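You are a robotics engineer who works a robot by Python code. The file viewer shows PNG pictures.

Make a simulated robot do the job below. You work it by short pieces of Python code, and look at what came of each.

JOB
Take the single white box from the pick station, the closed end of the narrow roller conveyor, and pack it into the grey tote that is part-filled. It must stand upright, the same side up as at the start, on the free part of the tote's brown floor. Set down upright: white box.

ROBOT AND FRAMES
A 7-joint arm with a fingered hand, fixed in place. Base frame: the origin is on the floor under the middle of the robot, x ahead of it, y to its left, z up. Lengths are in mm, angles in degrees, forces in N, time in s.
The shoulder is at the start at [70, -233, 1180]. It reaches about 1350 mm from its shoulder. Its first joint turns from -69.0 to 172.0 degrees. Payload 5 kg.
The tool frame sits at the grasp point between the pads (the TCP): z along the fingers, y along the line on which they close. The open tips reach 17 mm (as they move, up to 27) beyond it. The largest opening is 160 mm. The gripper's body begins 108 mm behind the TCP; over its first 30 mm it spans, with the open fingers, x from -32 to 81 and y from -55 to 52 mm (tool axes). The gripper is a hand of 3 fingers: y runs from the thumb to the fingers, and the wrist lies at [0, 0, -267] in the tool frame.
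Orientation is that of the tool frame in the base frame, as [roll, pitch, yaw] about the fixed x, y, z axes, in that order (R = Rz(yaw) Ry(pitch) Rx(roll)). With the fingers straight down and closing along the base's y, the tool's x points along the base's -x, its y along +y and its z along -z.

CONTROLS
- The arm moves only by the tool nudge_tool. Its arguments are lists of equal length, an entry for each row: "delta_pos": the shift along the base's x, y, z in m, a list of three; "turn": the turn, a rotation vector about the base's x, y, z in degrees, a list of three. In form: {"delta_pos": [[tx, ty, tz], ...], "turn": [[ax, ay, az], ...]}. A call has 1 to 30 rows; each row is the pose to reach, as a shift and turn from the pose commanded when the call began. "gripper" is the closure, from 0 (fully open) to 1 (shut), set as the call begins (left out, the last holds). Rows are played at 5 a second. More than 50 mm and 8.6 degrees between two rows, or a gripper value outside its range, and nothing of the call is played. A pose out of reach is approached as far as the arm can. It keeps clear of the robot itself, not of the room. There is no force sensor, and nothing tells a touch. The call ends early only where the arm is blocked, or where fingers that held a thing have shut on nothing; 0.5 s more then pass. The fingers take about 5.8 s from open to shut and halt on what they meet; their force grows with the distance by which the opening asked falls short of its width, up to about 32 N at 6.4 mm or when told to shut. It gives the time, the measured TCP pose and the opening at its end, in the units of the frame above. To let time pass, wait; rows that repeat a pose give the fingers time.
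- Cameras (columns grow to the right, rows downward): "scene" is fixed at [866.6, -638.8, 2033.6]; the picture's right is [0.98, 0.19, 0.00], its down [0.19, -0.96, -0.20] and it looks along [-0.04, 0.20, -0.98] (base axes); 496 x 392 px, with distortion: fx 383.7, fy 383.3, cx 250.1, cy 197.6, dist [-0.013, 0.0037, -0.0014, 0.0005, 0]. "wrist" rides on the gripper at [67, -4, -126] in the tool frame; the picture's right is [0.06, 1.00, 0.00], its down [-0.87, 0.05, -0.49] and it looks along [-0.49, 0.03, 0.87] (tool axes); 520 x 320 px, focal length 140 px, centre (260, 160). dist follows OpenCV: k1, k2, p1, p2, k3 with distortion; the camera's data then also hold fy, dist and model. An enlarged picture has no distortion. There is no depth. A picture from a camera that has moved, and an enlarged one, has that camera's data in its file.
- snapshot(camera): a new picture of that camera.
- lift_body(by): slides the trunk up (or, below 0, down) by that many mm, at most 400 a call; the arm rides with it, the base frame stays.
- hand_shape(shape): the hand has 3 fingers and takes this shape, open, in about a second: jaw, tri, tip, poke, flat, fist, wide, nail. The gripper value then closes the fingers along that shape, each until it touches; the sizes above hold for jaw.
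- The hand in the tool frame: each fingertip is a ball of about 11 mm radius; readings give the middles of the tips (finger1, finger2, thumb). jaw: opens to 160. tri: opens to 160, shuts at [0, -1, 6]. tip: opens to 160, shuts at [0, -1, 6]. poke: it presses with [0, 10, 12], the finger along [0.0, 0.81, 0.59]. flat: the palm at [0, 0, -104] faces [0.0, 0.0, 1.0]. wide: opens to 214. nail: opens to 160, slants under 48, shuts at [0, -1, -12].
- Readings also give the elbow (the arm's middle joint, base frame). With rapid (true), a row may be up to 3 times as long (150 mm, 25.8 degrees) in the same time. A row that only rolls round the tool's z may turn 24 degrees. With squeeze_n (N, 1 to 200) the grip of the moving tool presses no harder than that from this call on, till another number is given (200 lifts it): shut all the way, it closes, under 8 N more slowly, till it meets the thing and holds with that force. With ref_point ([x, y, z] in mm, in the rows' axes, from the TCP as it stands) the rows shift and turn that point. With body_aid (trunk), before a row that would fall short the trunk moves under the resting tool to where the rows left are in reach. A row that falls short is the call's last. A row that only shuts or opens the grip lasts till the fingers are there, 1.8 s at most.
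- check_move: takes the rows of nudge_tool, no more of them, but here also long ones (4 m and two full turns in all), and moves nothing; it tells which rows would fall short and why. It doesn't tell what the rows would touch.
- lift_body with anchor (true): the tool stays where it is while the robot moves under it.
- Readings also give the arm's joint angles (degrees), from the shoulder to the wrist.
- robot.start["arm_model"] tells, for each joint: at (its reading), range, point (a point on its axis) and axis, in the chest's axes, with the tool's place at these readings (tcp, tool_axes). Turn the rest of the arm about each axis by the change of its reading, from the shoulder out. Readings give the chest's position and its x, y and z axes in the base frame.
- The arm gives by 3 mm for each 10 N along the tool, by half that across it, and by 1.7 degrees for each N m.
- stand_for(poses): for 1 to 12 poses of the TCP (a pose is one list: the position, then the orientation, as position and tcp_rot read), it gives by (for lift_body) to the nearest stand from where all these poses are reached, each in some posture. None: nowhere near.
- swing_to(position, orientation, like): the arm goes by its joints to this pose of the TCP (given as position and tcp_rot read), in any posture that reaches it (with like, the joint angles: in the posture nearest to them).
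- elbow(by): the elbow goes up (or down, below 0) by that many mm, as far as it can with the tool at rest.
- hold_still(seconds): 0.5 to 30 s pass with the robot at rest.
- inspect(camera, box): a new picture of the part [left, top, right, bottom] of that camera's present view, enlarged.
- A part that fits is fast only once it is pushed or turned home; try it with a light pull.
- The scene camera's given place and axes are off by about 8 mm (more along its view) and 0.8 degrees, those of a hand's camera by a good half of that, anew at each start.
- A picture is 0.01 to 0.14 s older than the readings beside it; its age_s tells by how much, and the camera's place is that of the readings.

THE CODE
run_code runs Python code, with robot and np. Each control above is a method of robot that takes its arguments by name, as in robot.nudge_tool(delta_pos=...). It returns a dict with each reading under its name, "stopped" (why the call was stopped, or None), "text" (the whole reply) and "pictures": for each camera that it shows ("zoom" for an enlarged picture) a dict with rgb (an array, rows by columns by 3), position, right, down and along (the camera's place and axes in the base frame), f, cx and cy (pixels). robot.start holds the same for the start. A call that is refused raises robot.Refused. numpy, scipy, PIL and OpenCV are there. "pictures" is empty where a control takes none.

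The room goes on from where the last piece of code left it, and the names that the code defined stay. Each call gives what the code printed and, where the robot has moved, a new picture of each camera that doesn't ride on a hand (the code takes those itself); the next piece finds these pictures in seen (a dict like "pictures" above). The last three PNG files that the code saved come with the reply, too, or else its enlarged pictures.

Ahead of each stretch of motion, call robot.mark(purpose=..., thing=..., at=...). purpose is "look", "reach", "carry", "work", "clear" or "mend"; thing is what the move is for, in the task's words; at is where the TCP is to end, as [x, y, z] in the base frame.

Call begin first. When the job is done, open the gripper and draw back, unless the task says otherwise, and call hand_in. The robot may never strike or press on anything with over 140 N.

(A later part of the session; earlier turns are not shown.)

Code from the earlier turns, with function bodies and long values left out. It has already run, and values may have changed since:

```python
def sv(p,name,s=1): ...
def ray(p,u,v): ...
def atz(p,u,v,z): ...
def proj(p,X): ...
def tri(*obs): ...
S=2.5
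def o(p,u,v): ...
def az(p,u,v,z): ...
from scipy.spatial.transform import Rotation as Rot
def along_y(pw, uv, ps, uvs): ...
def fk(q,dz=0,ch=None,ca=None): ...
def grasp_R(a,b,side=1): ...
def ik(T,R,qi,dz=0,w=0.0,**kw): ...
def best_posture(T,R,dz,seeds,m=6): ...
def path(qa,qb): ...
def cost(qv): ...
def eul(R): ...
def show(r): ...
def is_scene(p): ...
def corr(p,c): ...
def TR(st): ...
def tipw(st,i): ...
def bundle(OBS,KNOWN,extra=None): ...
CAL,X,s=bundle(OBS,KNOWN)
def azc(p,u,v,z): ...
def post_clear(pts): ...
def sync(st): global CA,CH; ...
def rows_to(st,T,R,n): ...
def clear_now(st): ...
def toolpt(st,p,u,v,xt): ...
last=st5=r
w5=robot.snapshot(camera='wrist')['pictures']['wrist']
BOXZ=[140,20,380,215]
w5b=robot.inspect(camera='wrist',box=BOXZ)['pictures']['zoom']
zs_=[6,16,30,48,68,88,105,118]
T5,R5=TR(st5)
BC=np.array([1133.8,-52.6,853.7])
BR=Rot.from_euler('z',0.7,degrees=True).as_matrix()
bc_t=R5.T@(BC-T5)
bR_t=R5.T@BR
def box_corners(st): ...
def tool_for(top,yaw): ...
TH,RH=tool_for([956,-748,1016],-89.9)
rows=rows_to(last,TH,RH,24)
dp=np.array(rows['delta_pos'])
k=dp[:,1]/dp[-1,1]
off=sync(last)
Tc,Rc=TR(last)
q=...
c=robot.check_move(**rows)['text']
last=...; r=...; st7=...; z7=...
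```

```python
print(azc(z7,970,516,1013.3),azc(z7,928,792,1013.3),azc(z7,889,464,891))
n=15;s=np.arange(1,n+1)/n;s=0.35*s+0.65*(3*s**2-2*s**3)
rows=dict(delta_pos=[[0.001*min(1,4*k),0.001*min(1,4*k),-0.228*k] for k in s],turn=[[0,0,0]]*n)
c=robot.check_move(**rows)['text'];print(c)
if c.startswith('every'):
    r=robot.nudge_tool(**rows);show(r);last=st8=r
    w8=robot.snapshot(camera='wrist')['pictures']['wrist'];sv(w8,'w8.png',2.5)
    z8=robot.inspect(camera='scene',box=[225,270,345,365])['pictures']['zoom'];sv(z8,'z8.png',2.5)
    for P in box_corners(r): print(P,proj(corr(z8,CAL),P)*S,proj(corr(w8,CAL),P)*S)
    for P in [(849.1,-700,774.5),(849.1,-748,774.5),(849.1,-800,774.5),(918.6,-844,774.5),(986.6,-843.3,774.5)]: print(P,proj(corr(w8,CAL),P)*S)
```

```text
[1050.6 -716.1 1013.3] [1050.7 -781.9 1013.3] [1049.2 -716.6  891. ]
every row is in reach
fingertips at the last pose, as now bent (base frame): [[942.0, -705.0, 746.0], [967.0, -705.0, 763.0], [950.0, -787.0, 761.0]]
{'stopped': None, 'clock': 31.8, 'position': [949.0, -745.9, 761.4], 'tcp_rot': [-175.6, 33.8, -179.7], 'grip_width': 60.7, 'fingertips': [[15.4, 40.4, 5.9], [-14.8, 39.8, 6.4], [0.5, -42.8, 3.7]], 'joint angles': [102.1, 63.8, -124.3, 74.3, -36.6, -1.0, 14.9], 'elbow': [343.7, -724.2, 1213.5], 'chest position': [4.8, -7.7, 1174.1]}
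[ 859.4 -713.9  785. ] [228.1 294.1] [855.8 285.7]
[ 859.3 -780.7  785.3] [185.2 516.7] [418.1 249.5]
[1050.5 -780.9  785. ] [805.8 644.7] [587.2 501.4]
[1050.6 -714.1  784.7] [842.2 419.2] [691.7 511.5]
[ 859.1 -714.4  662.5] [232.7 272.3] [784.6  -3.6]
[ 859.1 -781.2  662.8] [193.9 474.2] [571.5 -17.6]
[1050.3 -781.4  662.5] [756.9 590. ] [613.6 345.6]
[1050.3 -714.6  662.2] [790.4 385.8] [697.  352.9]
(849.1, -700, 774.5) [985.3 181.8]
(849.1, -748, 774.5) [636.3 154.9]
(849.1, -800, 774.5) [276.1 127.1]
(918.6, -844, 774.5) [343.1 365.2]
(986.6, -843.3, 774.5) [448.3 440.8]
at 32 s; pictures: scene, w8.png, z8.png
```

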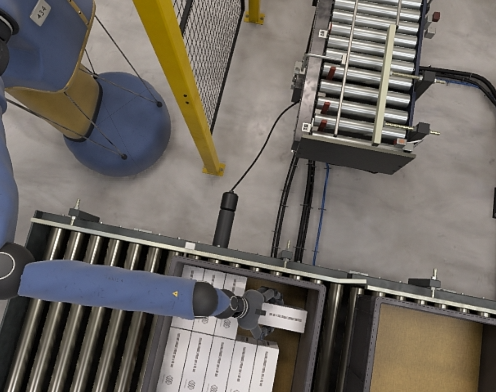

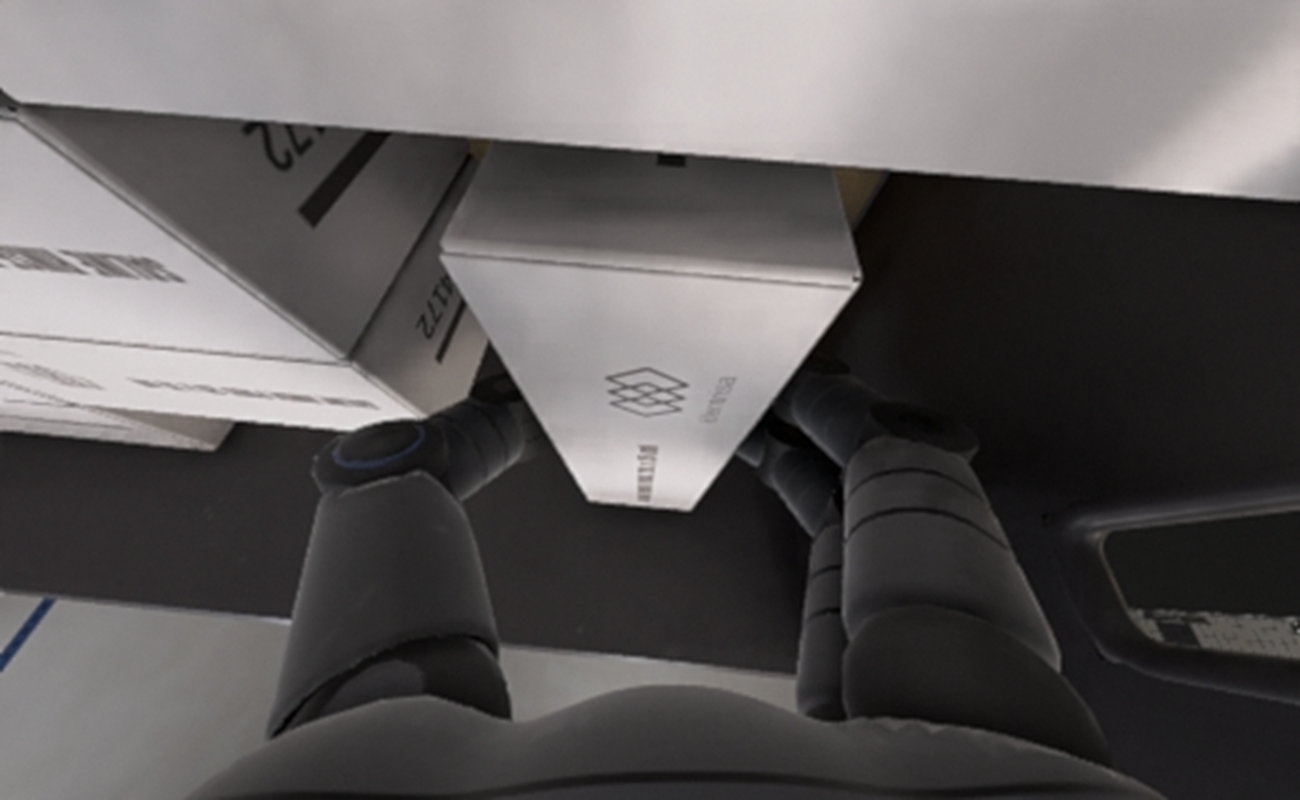

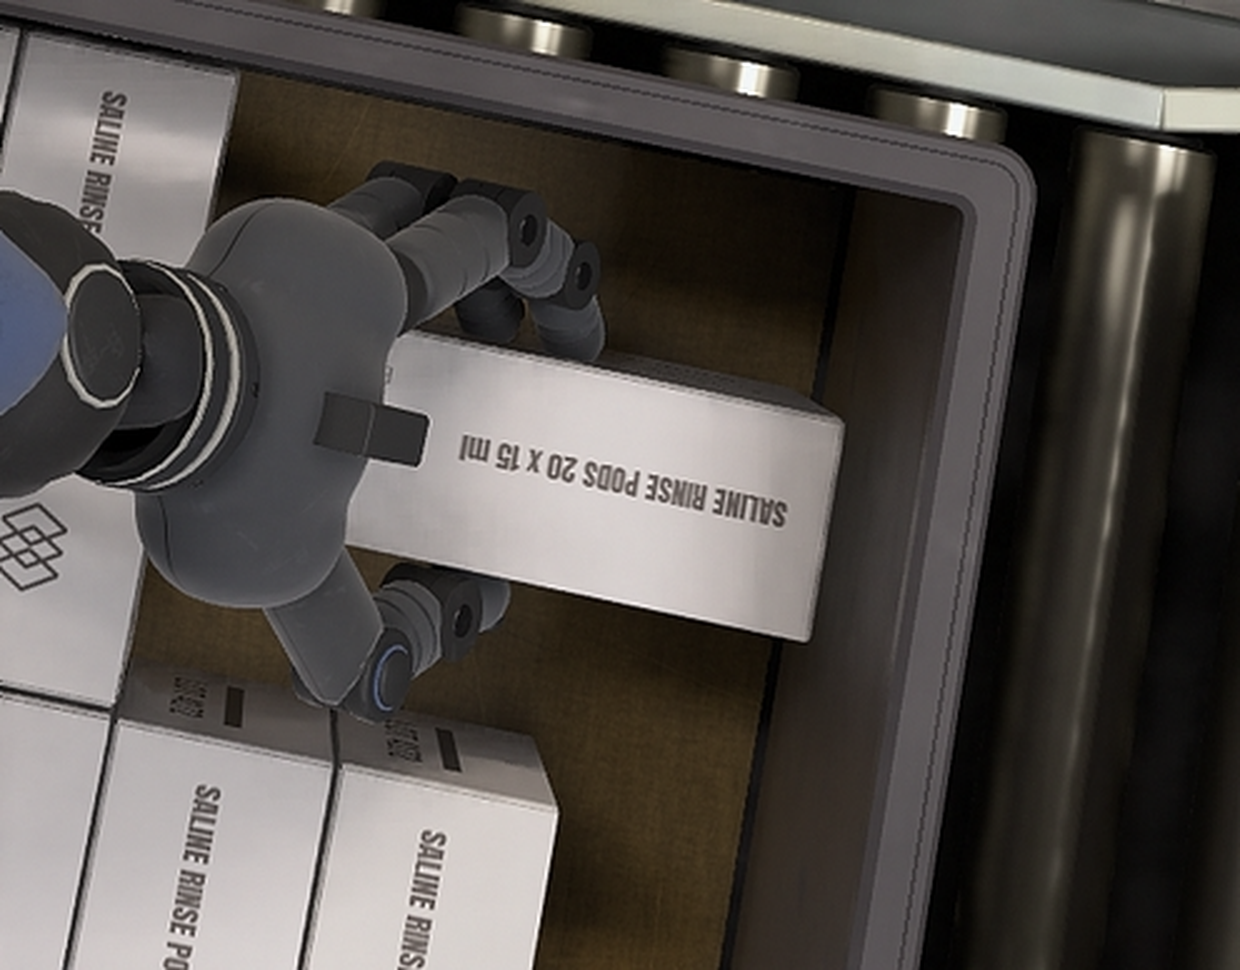

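```python
print(tri(o(corr(w8,CAL),348,360),o(corr(z8,CAL),336,763)))
r=robot.nudge_tool(delta_pos=[[0,0,-0.005],[0,0,-0.009],[0,0,-0.0115],[0,0,-0.0125]],turn=[[0,0,0]]*4);show(r);last=st9=r
w9=robot.snapshot(camera='wrist')['pictures']['wrist'];sv(w9,'w9.png',2.5)
w9b=robot.inspect(camera='wrist',box=BOXZ)['pictures']['zoom'];sv(w9b,'w9b.png',2.5)
print(box_corners(r))
for st in (st7,st8,st9): print(sync(st))
```

```text
(array([ 918.4, -843.4,  772.5]), [0.2, 0.2])
{'stopped': None, 'clock': 32.7, 'position': [948.5, -744.6, 749.3], 'tcp_rot': [-175.6, 33.9, -179.7], 'grip_width': 60.7, 'fingertips': [[15.4, 40.4, 5.9], [-14.8, 39.8, 6.4], [0.5, -42.8, 3.7]], 'joint angles': [101.0, 63.7, -124.1, 74.1, -35.7, -1.3, 14.9], 'elbow': [346.3, -722.8, 1206.7], 'chest position': [4.8, -7.5, 1174.2]}
[[ 858.8 -712.6  772.8]
 [ 858.7 -779.4  773. ]
 [1049.9 -779.6  773.1]
 [1050.  -712.8  772.8]
 [ 858.8 -713.1  650.3]
 [ 858.7 -779.9  650.6]
 [1049.9 -780.1  650.6]
 [1050.  -713.3  650.3]]
[ 2.7 -6.5 -6.2]
[ 1.4 -5.1 -4.8]
[ 1.3 -4.  -6.3]
at 33 s; pictures: scene, w9.png, w9b.png
```

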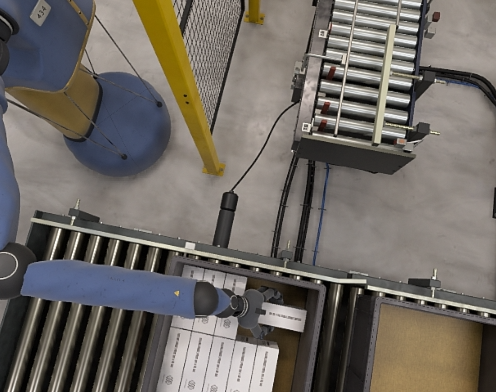

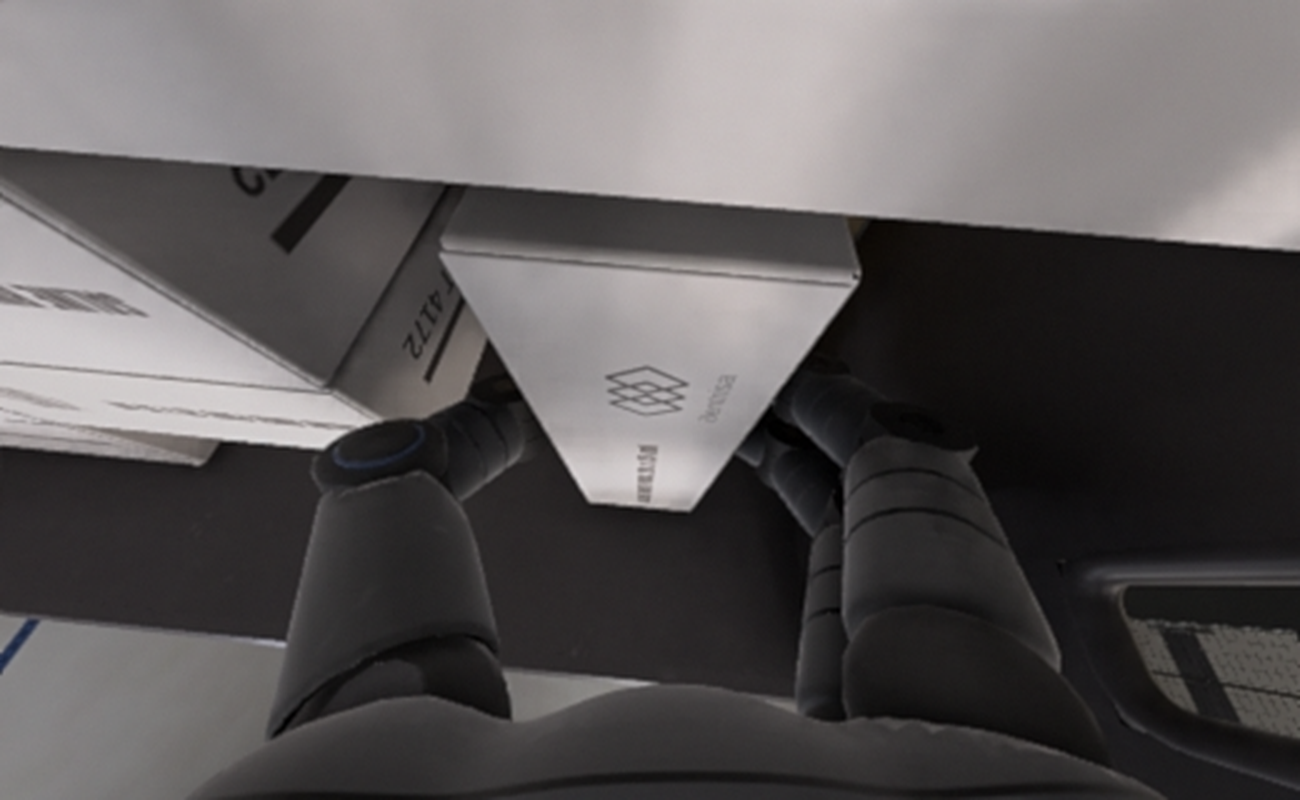

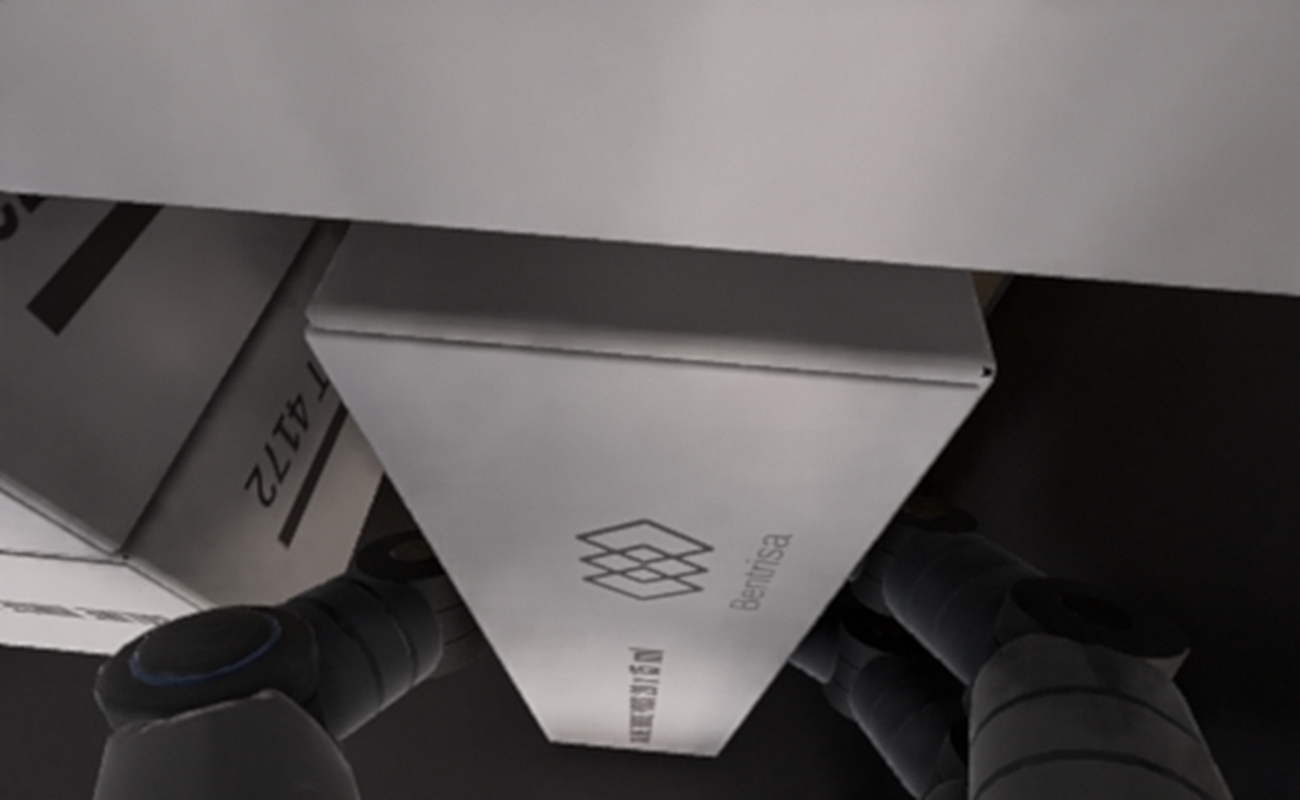

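```python
robot.mark(purpose='clear',thing='white box',at=[850,-745,1030])
r=robot.nudge_tool(delta_pos=[[0,0,0]],turn=[[0,0,0]],gripper=0.46);show(r)
if r['grip_width']>78:
    zs_=[8,22,45,75,110,145,175]
    r=robot.nudge_tool(delta_pos=[[0,0,z/1000] for z in zs_],turn=[[0,0,0]]*len(zs_));show(r)
    if r['stopped'] is None:
        ks=[.15,.35,.58,.78,.92,1]
        r=robot.nudge_tool(delta_pos=[[-0.1*k,0,0.105*k] for k in ks],turn=[[0,0,0]]*len(ks),gripper=0.0);show(r)
last=r
z10=robot.inspect(camera='scene',box=[140,240,340,392])['pictures']['zoom'];sv(z10,'z10.png',2.5)
w10=robot.snapshot(camera='wrist')['pictures']['wrist'];sv(w10,'w10.png',2.5)
z11=robot.inspect(camera='scene',box=[280,10,440,180])['pictures']['zoom'];sv(z11,'z11.png',2)
for P in box_corners(st9): print(P,proj(corr(z10,CAL),P)*S,proj(corr(w10,CAL),P)*S)
```

```text
{'stopped': None, 'clock': 34.0, 'position': [949.0, -744.5, 748.7], 'tcp_rot': [-175.8, 33.8, -179.8], 'grip_width': 86.6, 'fingertips': [[14.7, 54.0, 5.4], [-15.2, 52.2, 5.7], [-0.8, -56.3, 5.2]], 'joint angles': [100.8, 63.6, -124.0, 73.9, -35.5, -1.1, 15.0], 'elbow': [347.5, -723.5, 1205.4], 'chest position': [4.6, -7.3, 1174.1]}
{'stopped': None, 'clock': 36.3, 'position': [947.4, -745.1, 921.4], 'tcp_rot': [-175.8, 33.8, -179.8], 'grip_width': 86.5, 'fingertips': [[14.7, 54.0, 5.4], [-15.2, 52.2, 5.7], [-0.8, -56.3, 5.2]], 'joint angles': [114.0, 65.3, -121.3, 76.1, -50.7, 0.6, 13.4], 'elbow': [321.6, -730.7, 1267.4], 'chest position': [3.9, -7.3, 1178.9]}
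{'stopped': None, 'clock': 37.9, 'position': [852.4, -746.1, 1028.4], 'tcp_rot': [-175.8, 33.9, -179.8], 'grip_width': 159.8, 'fingertips': [[15.4, 90.9, 7.5], [-15.7, 91.0, 6.9], [-0.1, -92.3, 5.2]], 'joint angles': [126.9, 74.1, -118.7, 87.7, -65.1, -2.5, 13.4], 'elbow': [228.9, -765.2, 1272.6], 'chest position': [3.5, -6.7, 1176.6]}
[ 858.8 -712.6  772.8] [659.9 372. ] [724.6 109.9]
[ 858.7 -779.4  773. ] [634.  506.1] [637.5 103.6]
[1049.9 -779.6  773.1] [1008.2  583.3] [638.8 288.5]
[1050.  -712.8  772.8] [1030.2  447.4] [692.1 292.9]
[ 858.8 -713.1  650.3] [663.1 359.3] [723.4  43. ]
[ 858.7 -779.9  650.6] [639.6 481.1] [651.3  38. ]
[1049.9 -780.1  650.6] [979.4 551. ] [647.7 224.4]
[1050.  -713.3  650.3] [999.7 427.8] [695.  228.2]
at 38 s; pictures: scene, z10.png, w10.png, z11.png
```

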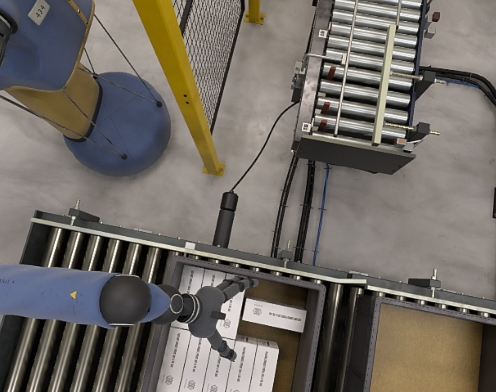

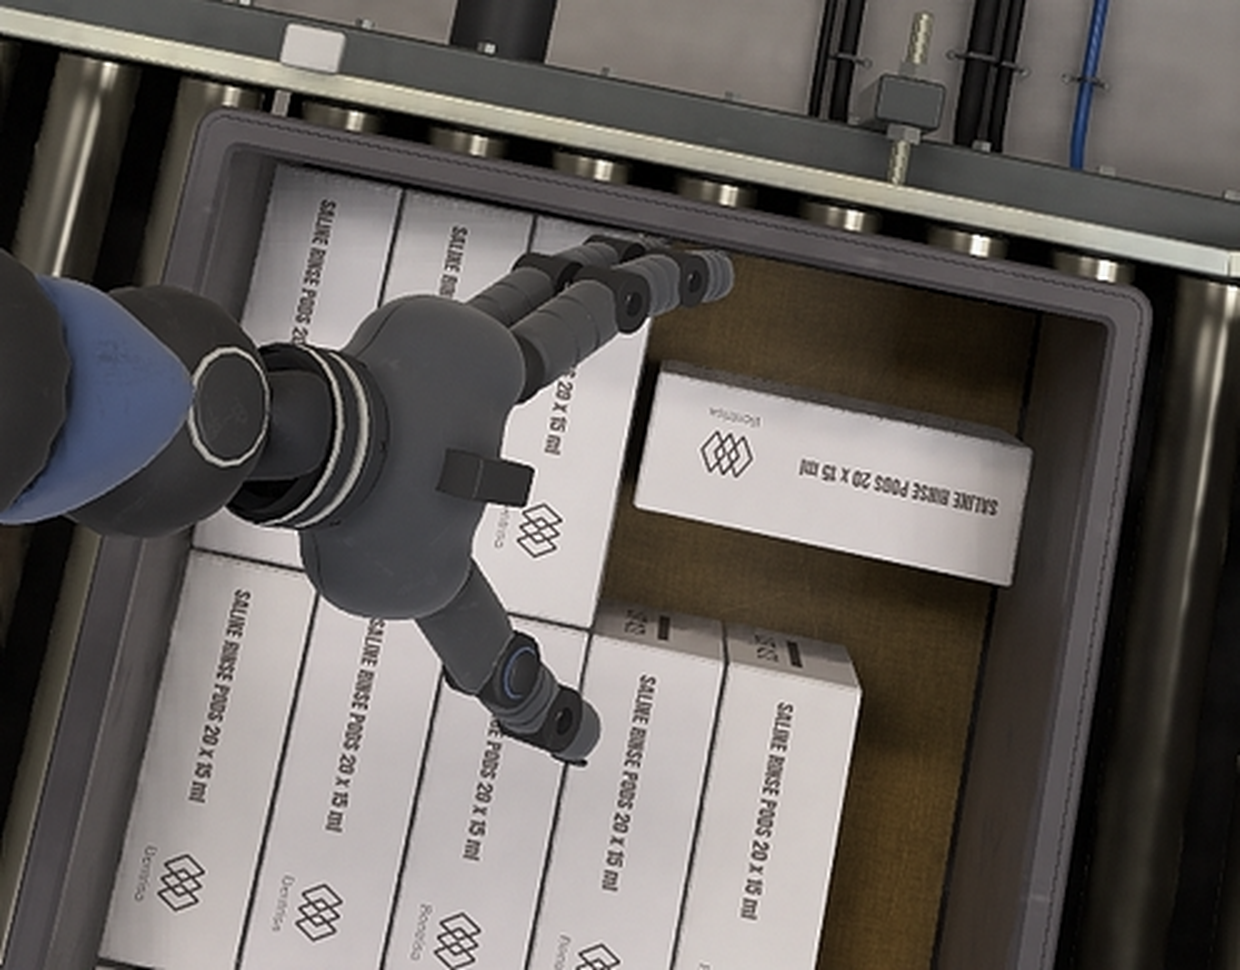

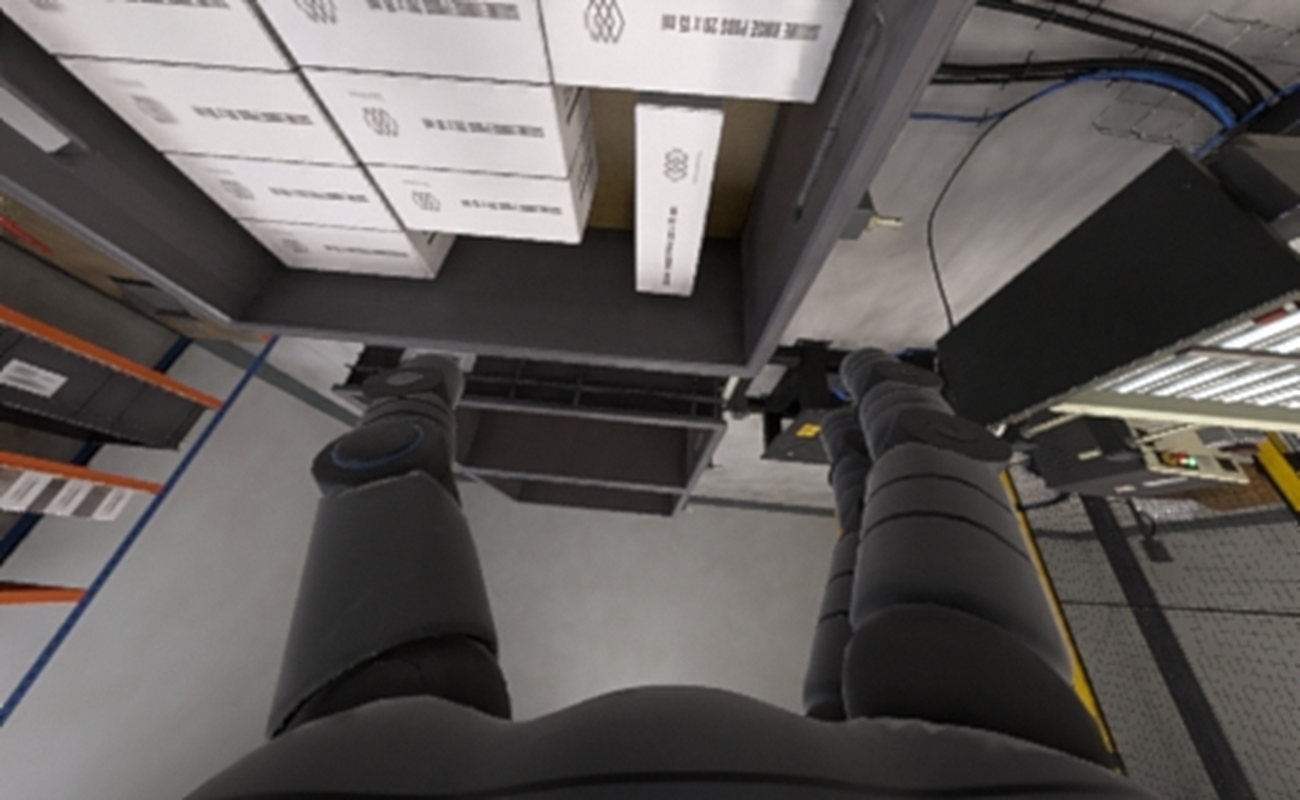

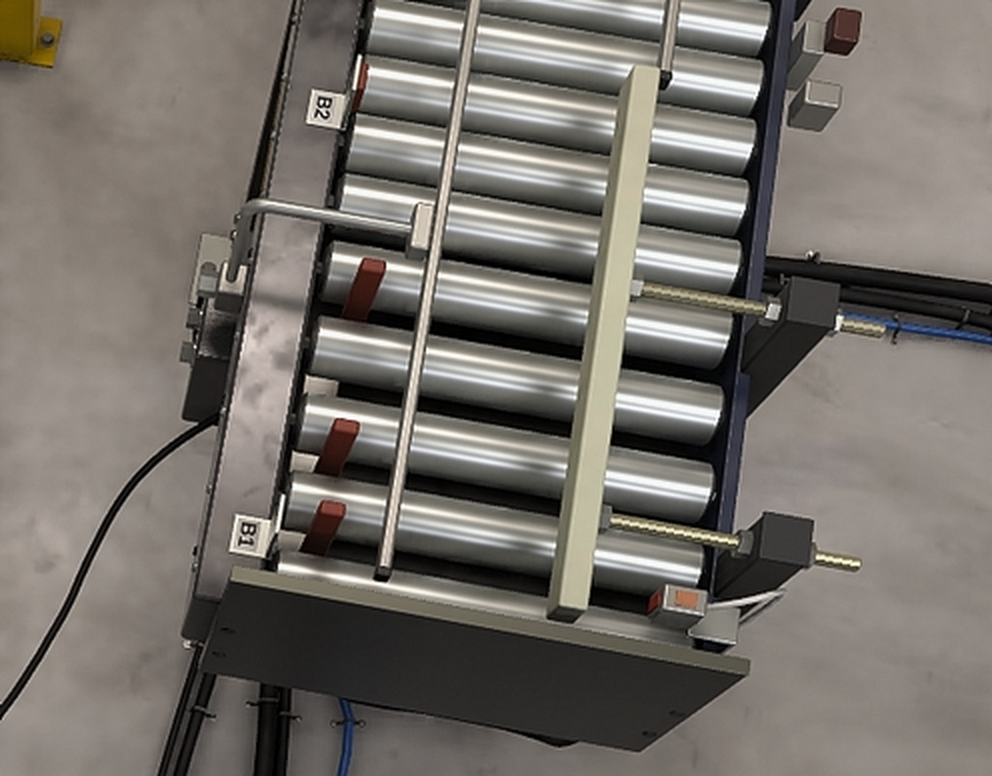

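Request:
hand_in()

```text
Handed in.
```

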